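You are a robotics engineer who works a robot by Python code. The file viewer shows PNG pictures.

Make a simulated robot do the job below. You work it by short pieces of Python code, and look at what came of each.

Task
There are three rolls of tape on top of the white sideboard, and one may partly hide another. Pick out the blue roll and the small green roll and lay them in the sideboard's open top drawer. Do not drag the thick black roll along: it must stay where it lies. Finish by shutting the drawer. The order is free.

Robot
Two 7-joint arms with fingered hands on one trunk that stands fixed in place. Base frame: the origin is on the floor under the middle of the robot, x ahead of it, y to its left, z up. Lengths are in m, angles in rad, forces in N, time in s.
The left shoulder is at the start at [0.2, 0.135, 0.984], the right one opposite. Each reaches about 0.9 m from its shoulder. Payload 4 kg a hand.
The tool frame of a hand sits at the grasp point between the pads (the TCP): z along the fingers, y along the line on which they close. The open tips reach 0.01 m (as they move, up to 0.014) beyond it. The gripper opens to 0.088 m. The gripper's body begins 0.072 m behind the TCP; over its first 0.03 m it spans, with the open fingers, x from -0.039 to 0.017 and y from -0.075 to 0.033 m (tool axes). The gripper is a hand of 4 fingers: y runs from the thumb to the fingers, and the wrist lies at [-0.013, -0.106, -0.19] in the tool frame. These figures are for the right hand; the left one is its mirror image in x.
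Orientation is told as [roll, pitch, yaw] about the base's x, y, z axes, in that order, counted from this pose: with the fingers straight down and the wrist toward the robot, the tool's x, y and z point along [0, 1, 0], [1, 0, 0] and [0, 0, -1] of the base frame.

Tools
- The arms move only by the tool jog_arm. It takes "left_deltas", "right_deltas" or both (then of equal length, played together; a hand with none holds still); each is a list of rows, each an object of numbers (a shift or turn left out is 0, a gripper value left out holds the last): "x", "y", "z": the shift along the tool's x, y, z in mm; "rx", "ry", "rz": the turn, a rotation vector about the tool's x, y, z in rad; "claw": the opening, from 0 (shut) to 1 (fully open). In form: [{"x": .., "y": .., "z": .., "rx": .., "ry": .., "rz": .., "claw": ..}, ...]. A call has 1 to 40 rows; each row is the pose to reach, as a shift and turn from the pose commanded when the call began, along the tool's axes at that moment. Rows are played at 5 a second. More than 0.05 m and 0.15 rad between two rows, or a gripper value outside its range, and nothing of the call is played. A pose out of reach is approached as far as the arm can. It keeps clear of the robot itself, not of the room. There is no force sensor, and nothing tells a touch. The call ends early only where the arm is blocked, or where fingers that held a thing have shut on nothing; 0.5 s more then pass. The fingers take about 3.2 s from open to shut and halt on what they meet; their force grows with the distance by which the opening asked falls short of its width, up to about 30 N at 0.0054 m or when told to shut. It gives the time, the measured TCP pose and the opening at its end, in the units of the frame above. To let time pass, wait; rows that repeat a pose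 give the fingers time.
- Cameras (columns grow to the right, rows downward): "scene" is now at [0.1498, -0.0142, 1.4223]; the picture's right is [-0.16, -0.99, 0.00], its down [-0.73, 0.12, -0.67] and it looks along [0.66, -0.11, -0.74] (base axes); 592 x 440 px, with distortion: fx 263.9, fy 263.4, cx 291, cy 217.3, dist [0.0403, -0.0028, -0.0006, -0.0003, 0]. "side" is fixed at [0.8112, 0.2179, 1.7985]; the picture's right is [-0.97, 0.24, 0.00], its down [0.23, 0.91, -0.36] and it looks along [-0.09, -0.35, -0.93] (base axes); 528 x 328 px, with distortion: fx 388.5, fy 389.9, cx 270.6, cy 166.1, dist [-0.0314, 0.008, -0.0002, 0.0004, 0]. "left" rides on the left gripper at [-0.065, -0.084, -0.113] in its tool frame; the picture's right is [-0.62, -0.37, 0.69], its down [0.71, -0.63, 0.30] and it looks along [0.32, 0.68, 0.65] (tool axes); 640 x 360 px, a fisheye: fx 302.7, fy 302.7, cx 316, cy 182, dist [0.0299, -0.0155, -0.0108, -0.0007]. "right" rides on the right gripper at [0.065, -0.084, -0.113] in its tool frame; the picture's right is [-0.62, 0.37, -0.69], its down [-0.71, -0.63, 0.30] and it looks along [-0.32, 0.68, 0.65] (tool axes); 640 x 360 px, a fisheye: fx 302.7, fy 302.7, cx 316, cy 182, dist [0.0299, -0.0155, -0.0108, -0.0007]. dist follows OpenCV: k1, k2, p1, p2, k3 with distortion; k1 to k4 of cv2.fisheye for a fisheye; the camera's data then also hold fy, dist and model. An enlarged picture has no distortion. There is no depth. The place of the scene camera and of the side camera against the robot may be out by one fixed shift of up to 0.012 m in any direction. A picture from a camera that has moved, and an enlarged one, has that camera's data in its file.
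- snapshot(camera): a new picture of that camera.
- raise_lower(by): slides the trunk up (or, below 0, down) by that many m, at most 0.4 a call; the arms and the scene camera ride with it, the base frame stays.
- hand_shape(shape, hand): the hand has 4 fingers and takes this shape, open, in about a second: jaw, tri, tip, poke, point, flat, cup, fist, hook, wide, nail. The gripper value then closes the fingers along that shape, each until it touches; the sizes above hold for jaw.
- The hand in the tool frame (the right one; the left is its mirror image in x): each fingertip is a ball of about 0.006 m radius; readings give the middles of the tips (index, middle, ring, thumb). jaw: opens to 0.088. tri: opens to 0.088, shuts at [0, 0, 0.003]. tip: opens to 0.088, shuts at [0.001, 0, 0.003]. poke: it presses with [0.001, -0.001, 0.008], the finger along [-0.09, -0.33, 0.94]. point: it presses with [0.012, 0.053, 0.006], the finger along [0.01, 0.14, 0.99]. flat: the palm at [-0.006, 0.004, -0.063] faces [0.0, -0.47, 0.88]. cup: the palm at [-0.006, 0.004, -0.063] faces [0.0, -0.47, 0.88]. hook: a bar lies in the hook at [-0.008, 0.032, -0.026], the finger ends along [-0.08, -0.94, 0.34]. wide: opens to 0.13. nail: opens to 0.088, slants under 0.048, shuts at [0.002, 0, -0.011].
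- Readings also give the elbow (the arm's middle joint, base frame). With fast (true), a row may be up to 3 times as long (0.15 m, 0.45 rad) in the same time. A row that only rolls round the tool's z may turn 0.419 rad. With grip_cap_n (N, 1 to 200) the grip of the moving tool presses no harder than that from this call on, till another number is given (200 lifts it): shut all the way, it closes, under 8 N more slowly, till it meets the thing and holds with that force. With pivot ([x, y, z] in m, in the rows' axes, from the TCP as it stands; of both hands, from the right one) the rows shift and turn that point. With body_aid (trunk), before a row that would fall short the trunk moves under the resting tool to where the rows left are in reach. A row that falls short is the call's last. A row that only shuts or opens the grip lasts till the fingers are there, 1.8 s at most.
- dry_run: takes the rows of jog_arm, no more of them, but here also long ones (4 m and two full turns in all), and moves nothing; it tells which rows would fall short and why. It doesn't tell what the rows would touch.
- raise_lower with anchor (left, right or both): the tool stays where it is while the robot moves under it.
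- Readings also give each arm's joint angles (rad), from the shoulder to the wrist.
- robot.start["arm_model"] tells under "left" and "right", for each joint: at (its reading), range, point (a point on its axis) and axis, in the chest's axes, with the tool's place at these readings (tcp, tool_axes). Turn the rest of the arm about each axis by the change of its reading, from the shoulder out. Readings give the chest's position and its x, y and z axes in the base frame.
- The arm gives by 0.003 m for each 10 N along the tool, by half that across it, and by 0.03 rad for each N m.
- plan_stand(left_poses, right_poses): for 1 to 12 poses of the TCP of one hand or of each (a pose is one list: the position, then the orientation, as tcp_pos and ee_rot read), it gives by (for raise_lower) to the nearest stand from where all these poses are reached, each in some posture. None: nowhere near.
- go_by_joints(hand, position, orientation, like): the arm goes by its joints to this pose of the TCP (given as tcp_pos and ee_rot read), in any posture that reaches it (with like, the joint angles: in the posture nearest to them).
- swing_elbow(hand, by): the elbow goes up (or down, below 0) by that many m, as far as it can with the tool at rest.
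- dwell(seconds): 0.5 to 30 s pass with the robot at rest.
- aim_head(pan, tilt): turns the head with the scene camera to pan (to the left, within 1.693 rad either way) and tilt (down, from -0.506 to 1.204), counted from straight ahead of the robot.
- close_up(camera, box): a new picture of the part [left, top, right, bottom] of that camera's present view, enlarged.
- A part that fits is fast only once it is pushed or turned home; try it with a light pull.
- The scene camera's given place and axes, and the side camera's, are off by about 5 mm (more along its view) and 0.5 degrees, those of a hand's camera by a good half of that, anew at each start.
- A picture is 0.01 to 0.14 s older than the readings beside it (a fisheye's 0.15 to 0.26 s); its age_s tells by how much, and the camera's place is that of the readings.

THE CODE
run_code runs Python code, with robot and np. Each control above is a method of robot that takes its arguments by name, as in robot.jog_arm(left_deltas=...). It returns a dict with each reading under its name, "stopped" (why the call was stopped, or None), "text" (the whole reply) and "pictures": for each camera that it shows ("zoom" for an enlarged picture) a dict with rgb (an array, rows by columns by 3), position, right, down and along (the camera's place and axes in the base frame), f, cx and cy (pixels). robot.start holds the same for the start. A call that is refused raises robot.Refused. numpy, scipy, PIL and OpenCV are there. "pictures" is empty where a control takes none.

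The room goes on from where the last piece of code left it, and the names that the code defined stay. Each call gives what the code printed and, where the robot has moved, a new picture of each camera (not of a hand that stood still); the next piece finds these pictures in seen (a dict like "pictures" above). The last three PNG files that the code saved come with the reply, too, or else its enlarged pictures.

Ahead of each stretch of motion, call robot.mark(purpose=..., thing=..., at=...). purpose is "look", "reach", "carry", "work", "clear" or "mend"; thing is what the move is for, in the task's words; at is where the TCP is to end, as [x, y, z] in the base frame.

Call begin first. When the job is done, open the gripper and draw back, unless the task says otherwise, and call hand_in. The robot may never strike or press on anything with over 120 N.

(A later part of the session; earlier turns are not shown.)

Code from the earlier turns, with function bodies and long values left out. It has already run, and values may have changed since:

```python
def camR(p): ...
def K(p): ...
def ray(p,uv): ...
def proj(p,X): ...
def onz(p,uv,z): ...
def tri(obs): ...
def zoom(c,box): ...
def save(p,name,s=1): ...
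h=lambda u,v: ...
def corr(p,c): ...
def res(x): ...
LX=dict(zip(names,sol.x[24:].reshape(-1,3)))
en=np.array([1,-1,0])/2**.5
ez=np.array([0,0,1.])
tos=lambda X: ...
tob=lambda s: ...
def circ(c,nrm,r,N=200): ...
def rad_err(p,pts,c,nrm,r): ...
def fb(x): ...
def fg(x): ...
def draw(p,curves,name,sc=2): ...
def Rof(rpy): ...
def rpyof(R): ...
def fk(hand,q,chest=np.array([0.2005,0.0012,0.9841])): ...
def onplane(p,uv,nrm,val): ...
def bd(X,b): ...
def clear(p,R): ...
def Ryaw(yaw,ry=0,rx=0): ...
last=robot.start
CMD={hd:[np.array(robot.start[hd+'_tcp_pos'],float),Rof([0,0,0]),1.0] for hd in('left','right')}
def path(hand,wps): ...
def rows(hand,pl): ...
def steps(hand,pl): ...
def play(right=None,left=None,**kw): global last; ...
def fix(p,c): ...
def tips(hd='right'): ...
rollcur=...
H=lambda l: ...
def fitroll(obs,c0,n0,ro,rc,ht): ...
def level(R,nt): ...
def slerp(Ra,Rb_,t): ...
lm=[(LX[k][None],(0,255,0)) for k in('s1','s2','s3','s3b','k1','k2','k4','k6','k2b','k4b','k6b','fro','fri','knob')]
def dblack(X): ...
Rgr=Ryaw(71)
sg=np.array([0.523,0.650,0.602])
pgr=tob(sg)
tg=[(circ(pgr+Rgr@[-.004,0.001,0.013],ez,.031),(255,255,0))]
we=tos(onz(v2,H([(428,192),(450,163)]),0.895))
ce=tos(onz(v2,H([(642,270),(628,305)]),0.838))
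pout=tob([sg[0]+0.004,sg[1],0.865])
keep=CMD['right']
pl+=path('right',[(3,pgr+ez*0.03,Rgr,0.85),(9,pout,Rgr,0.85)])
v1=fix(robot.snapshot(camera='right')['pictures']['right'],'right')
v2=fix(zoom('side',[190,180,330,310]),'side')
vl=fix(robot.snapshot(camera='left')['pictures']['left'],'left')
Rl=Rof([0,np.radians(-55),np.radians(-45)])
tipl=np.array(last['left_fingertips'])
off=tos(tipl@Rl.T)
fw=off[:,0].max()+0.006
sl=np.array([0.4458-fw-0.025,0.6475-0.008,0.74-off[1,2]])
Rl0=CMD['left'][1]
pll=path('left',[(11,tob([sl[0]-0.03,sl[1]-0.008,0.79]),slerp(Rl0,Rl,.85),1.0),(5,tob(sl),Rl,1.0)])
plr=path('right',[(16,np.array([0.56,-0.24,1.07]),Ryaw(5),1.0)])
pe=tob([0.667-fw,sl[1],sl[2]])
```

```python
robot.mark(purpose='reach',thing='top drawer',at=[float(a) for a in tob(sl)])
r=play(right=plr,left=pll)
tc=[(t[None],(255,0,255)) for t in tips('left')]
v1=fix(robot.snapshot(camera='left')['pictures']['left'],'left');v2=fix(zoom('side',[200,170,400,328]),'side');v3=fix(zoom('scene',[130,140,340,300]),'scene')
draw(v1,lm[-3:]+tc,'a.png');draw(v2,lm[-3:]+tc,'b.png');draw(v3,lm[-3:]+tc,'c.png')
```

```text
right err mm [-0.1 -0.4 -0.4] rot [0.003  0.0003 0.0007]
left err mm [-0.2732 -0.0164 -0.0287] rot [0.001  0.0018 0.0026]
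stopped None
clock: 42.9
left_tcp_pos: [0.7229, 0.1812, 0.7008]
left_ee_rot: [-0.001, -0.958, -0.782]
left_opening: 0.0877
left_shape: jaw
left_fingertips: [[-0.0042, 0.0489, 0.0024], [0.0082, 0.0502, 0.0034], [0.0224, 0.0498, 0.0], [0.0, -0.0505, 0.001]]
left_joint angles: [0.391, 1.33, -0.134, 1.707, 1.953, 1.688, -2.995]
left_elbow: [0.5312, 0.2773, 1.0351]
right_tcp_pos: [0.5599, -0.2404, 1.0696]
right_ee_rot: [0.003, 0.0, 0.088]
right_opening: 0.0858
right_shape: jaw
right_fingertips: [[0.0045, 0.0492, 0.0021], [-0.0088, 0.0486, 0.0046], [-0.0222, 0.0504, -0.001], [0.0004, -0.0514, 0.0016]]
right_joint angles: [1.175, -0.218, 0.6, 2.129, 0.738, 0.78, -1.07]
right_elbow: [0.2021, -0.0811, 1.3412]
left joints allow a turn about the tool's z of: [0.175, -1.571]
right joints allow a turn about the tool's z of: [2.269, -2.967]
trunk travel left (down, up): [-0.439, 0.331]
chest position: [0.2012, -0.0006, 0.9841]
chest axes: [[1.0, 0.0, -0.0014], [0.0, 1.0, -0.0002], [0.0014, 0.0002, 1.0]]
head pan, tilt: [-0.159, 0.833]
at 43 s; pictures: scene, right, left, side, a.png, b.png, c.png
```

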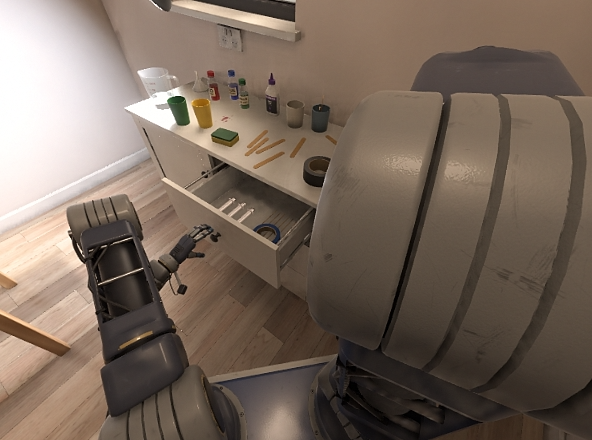

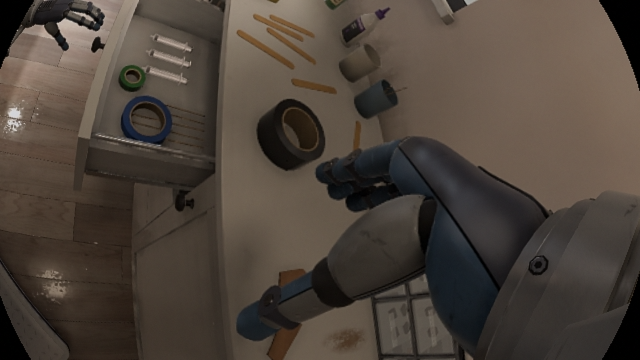

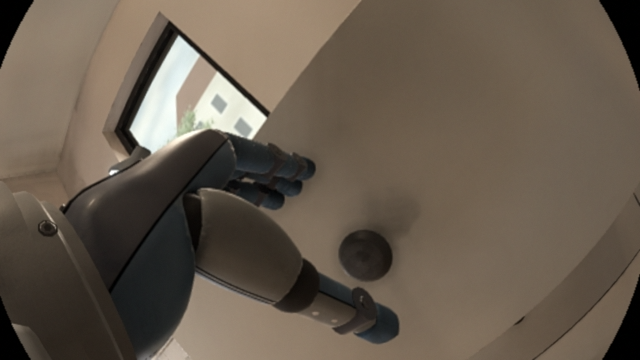

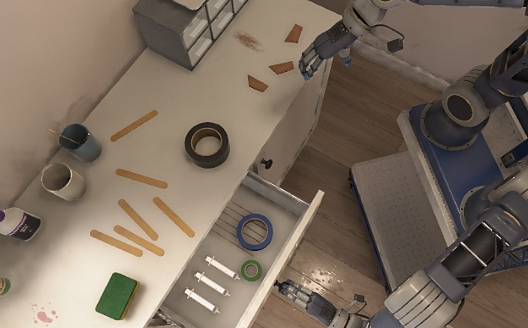

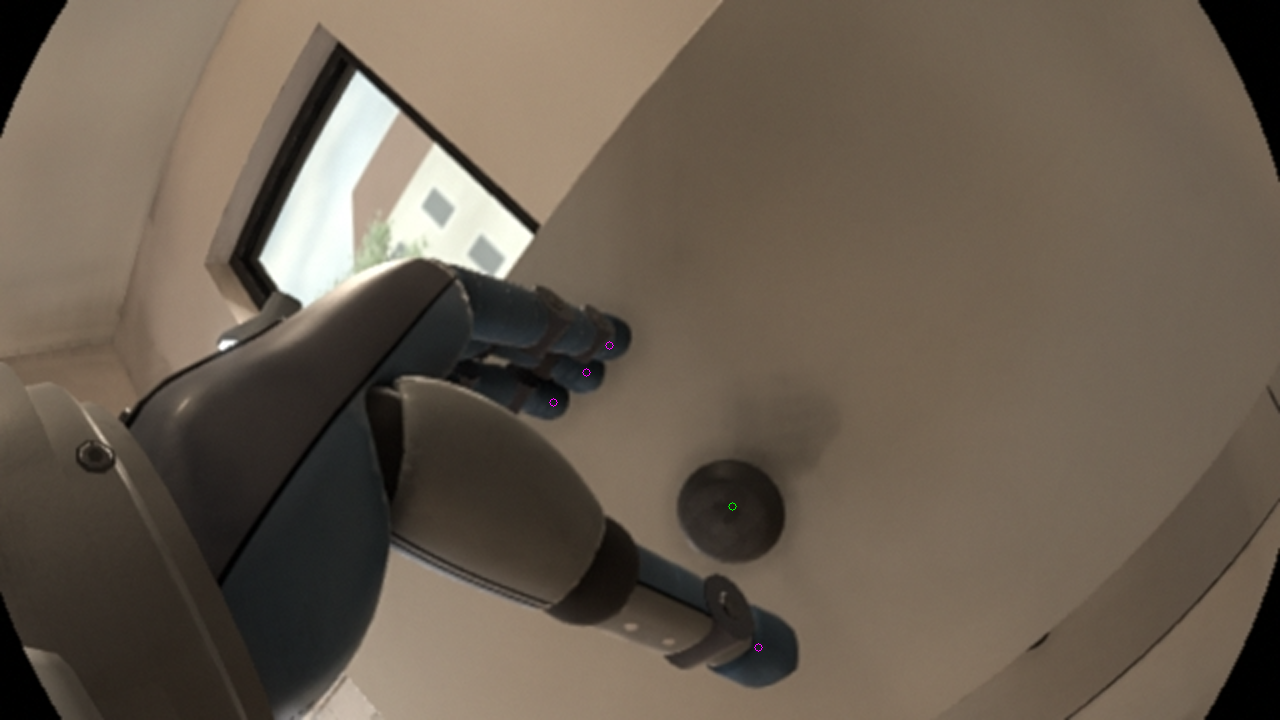

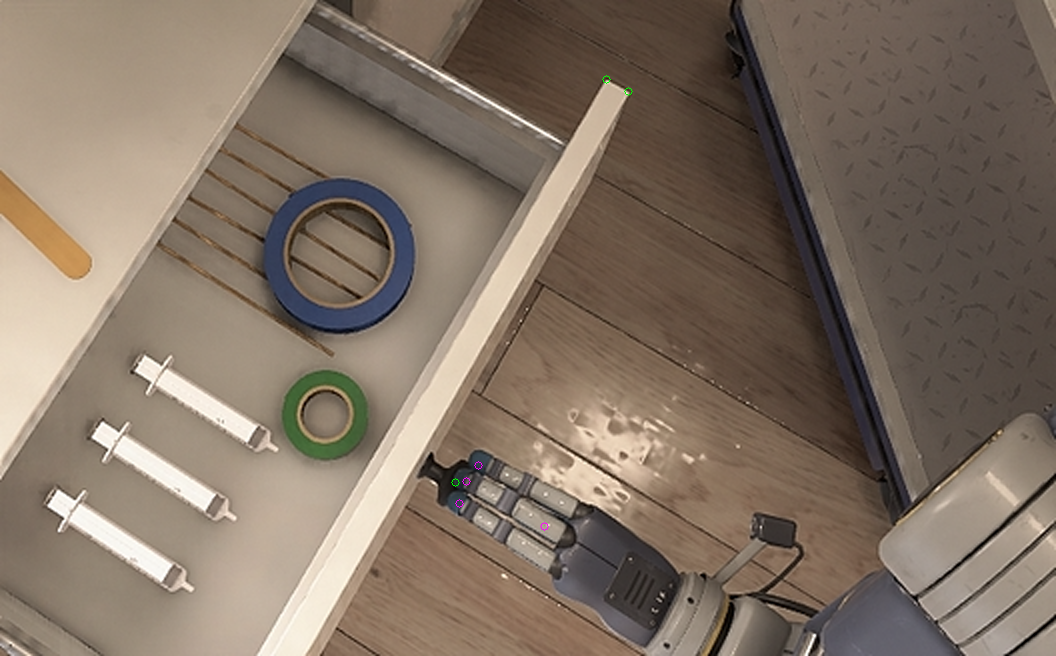

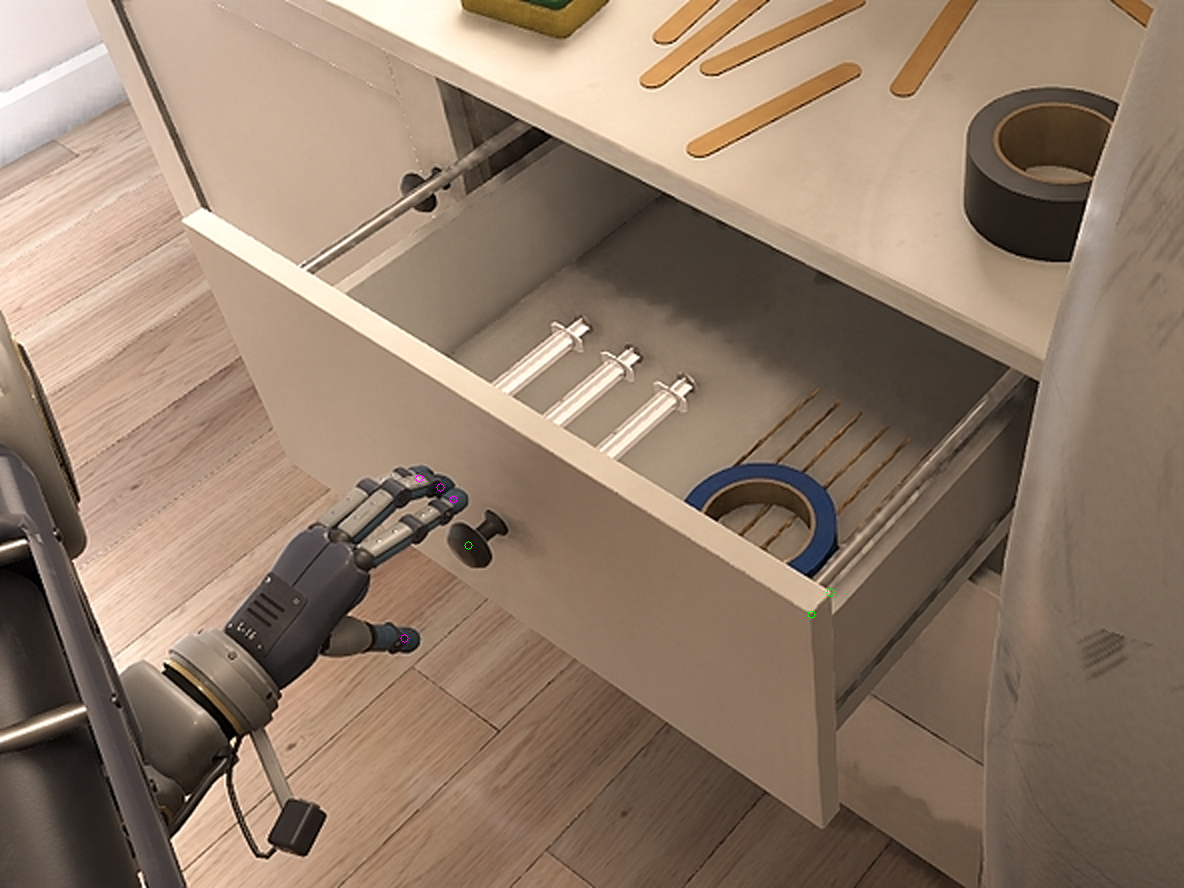

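```python
pe=tob([0.665-fw,sl[1],sl[2]])
pl=path('left',[(4,tob(sl+[0.028,0,0]),Rl,1.0),(12,pe-en*0.018,Rl,1.0),(4,pe,Rl,1.0)]);print(steps('left',pl))
t=robot.dry_run(left_deltas=rows('left',pl))['text'];print(t)
if 'every row is in reach' in t:
    robot.mark(purpose='work',thing='top drawer',at=[float(a) for a in pe])
    r=play(left=pl)
    print(tos(tips('left')))
    tc=[(t[None],(255,0,255)) for t in tips('left')]
    shut=[((LX[k]+en*0.2205)[None],(0,255,0)) for k in('fro','fbr','flo','knob')]
    v1=fix(zoom('right',[150,30,260,230]),'right');v2=fix(zoom('side',[150,140,300,300]),'side');v3=fix(zoom('scene',[190,140,330,290]),'scene')
    draw(v1,shut+tc,'a.png');draw(v2,shut+tc,'b.png');draw(v3,shut+tc,'c.png')
```

```text
(np.float64(0.020851897641103134), 1.6432723224163512e-16)
every row is in reach
left fingertips at the last pose, as now bent (base frame): [[0.912, -0.015, 0.74], [0.923, -0.006, 0.741], [0.931, 0.005, 0.742], [0.874, 0.029, 0.66]]
left err mm [-0.4487  1.8591  1.2713] rot [-0.0008 -0.0008  0.0014]
stopped None
clock: 47.2
left_tcp_pos: [0.8954, 0.0104, 0.7021]
left_ee_rot: [0.0, -0.961, -0.784]
left_opening: 0.0878
left_shape: jaw
left_fingertips: [[-0.0042, 0.0489, 0.0024], [0.0098, 0.0499, 0.0034], [0.0224, 0.0498, 0.0], [0.0, -0.0505, 0.001]]
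left_joint angles: [0.098, 1.461, 0.054, 1.173, 2.199, 1.248, -2.772]
left_elbow: [0.5646, 0.1699, 0.986]
right_tcp_pos: [0.5599, -0.2405, 1.0695]
right_ee_rot: [0.003, 0.0, 0.088]
right_opening: 0.0858
right_shape: jaw
right_fingertips: [[0.0045, 0.0492, 0.0021], [-0.0088, 0.0486, 0.0046], [-0.0222, 0.0504, -0.001], [0.0004, -0.0514, 0.0016]]
right_joint angles: [1.176, -0.22, 0.599, 2.128, 0.738, 0.784, -1.07]
right_elbow: [0.1986, -0.0802, 1.3406]
left joints allow a turn about the tool's z of: [1.222, -1.047]
trunk travel left (down, up): [-0.439, 0.331]
chest position: [0.2012, 0.0002, 0.9828]
chest axes: [[1.0, 0.0, -0.0015], [0.0, 1.0, 0.0], [0.0015, 0.0, 1.0]]
head pan, tilt: [-0.159, 0.833]
[[0.6558 0.6363 0.7408]
 [0.6571 0.6503 0.7411]
 [0.6543 0.6629 0.7429]
 [0.5977 0.6405 0.6601]]
at 47 s; pictures: scene, left, side, a.png, b.png, c.png
```

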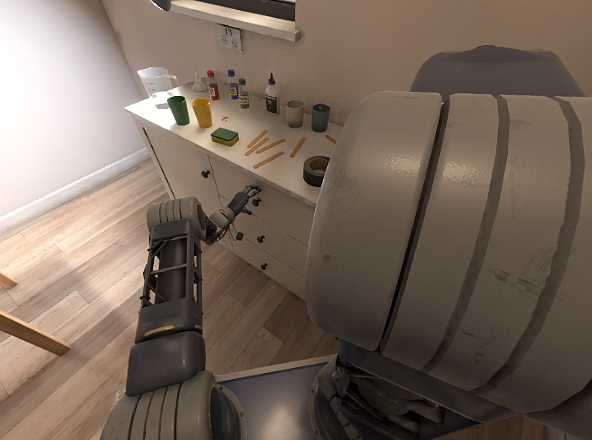

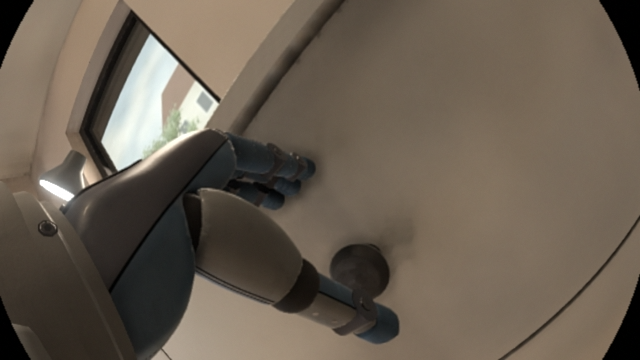

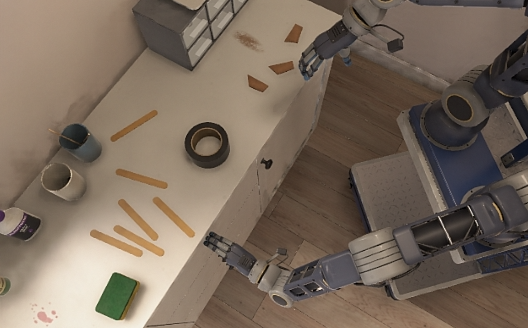

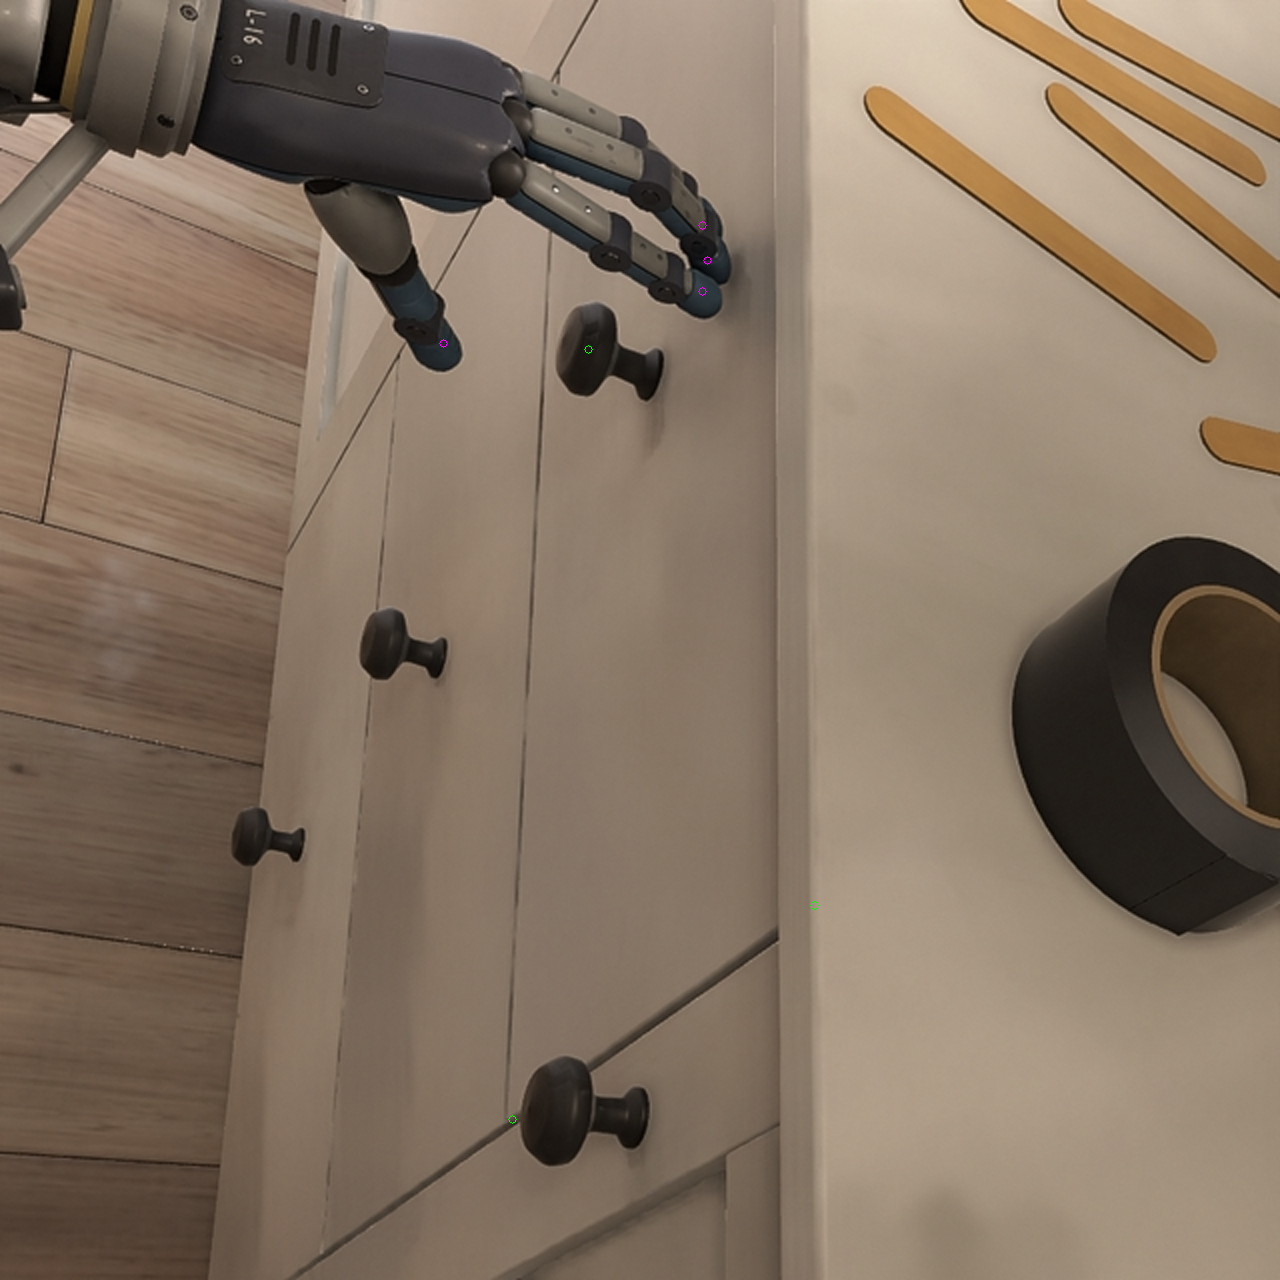

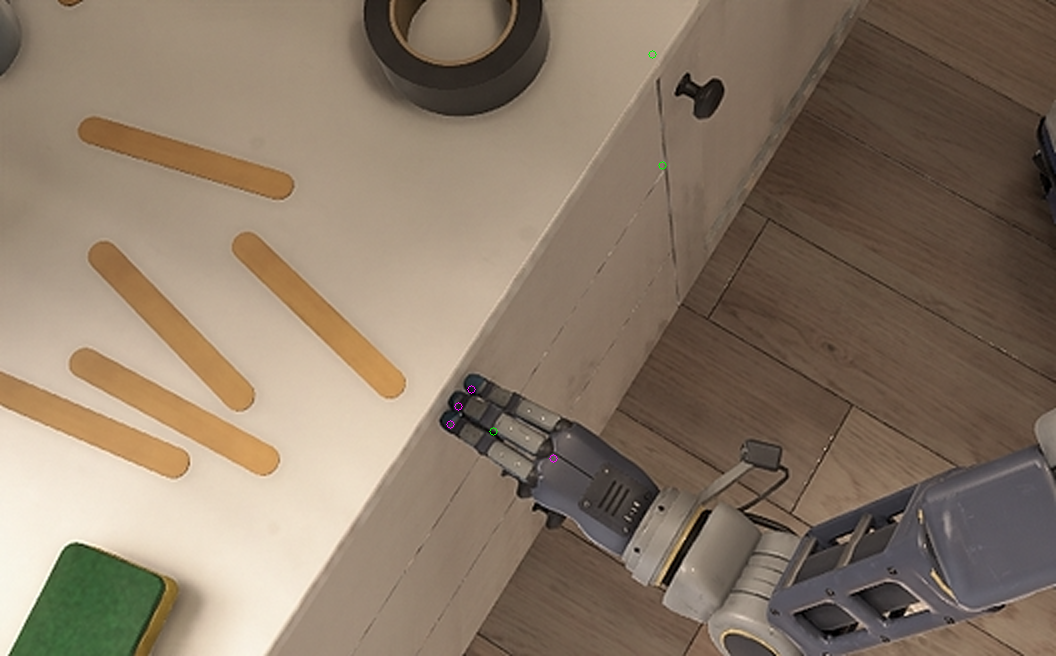

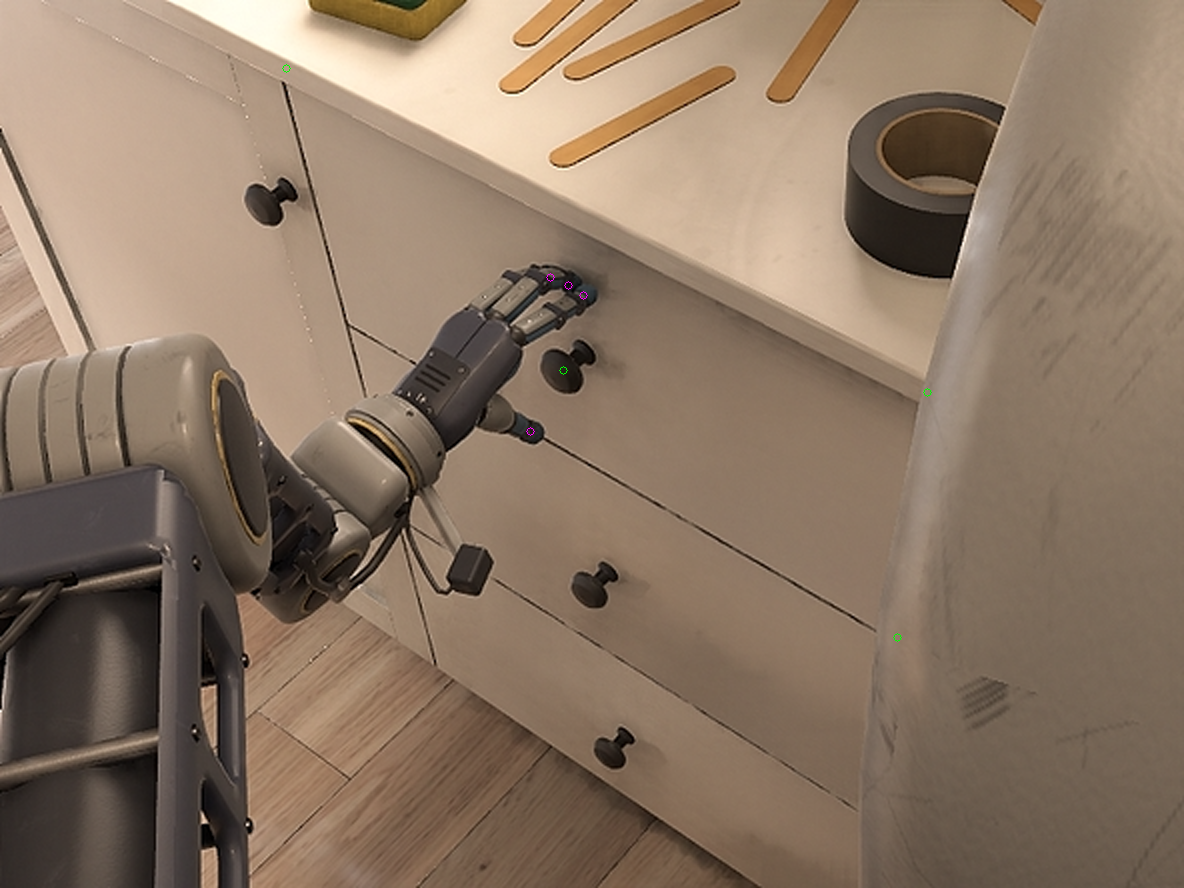

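```python
pb_=pe-en*0.15+ez*0.05
pl=path('left',[(7,pb_,Rl,1.0)])
robot.mark(purpose='clear',thing='top drawer',at=[float(a) for a in pb_])
r=play(left=pl)
v1=fix(zoom('right',[150,30,260,230]),'right');v2=fix(zoom('side',[150,100,300,290]),'side')
draw(v1,shut,'a.png');draw(v2,shut+rollcur[2:4],'b.png')
```

```text
left err mm [-1.1827  2.0931 -0.3287] rot [0.0007 0.0007 0.0024]
stopped None
clock: 49.0
left_tcp_pos: [0.7886, 0.1167, 0.7505]
left_ee_rot: [0.0, -0.959, -0.783]
left_opening: 0.0878
left_shape: jaw
left_fingertips: [[-0.0042, 0.0489, 0.0024], [0.0098, 0.0499, 0.0034], [0.0224, 0.0498, 0.0], [0.0, -0.0505, 0.001]]
left_joint angles: [0.272, 1.216, -0.052, 1.682, 2.075, 1.531, -2.906]
left_elbow: [0.5367, 0.2289, 1.076]
right_tcp_pos: [0.5599, -0.2404, 1.0694]
right_ee_rot: [0.003, 0.0, 0.088]
right_opening: 0.0858
right_shape: jaw
right_fingertips: [[0.0045, 0.0492, 0.0021], [-0.0088, 0.0486, 0.0046], [-0.0222, 0.0504, -0.001], [0.0004, -0.0514, 0.0016]]
right_joint angles: [1.175, -0.218, 0.6, 2.129, 0.738, 0.78, -1.072]
right_elbow: [0.2001, -0.0803, 1.3431]
left joints allow a turn about the tool's z of: [0.524, -1.222]
trunk travel left (down, up): [-0.439, 0.331]
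chest position: [0.2022, -0.0003, 0.9842]
chest axes: [[1.0, 0.0, -0.0015], [0.0, 1.0, -0.0001], [0.0015, 0.0001, 1.0]]
head pan, tilt: [-0.159, 0.833]
at 49 s; pictures: scene, left, side, a.png, b.png
```

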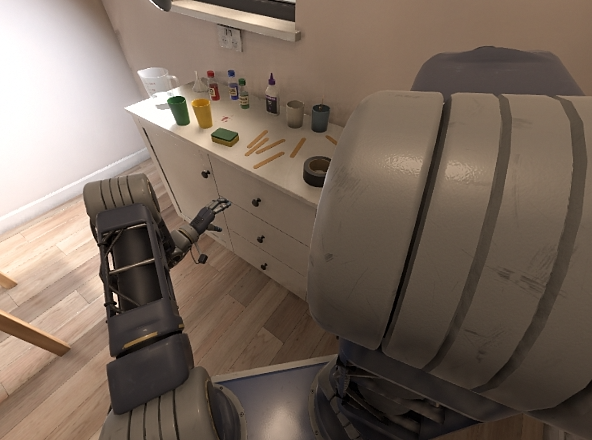

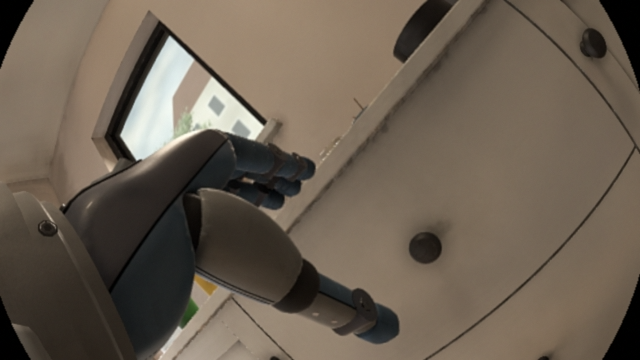

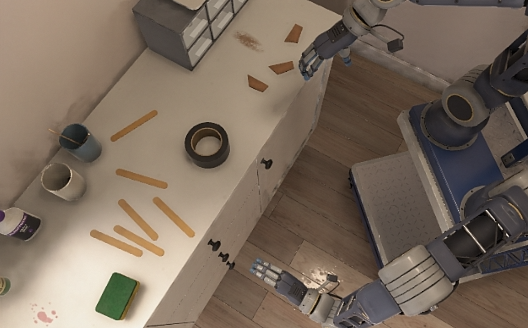

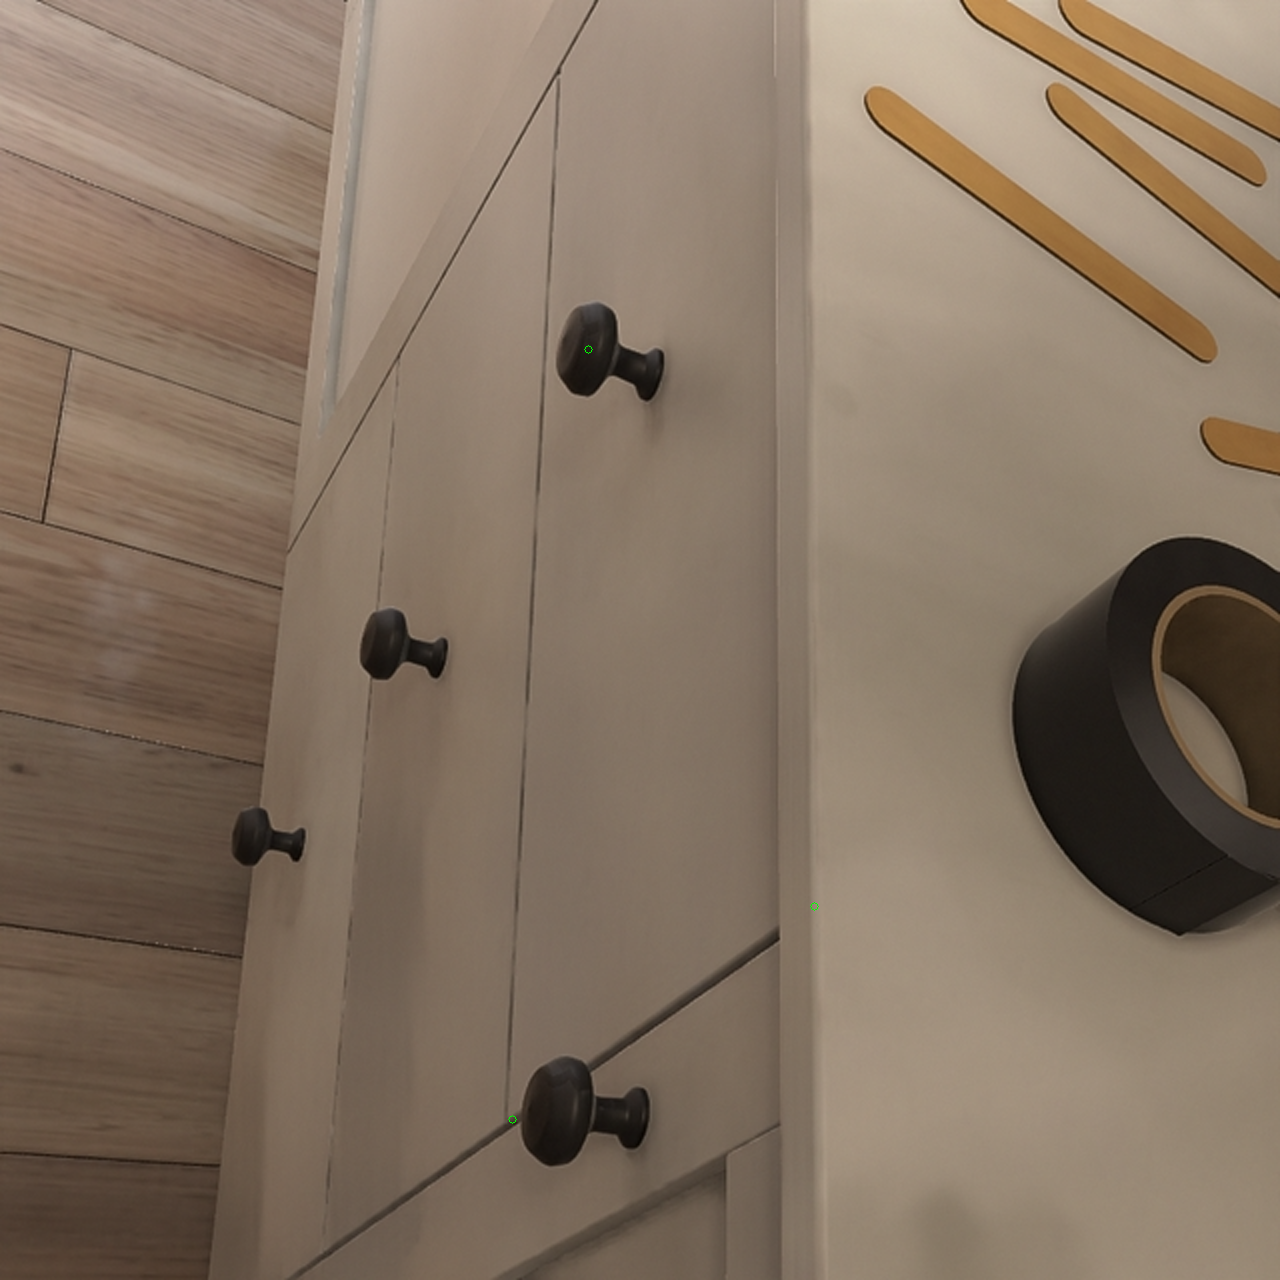

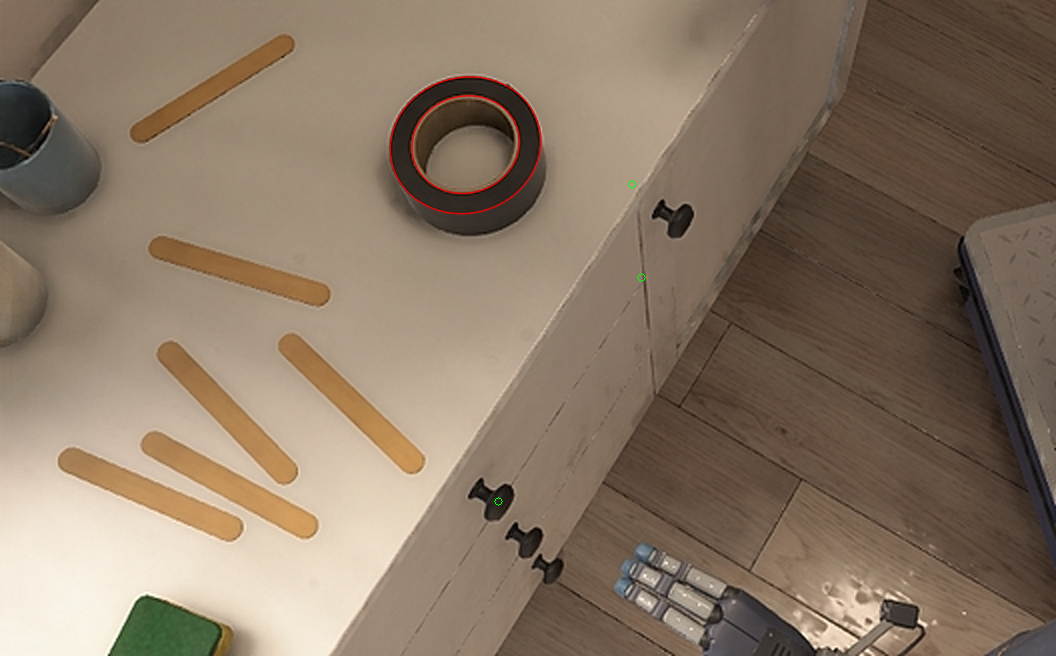

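Request:
hand_in()

```text
Handed in.
```

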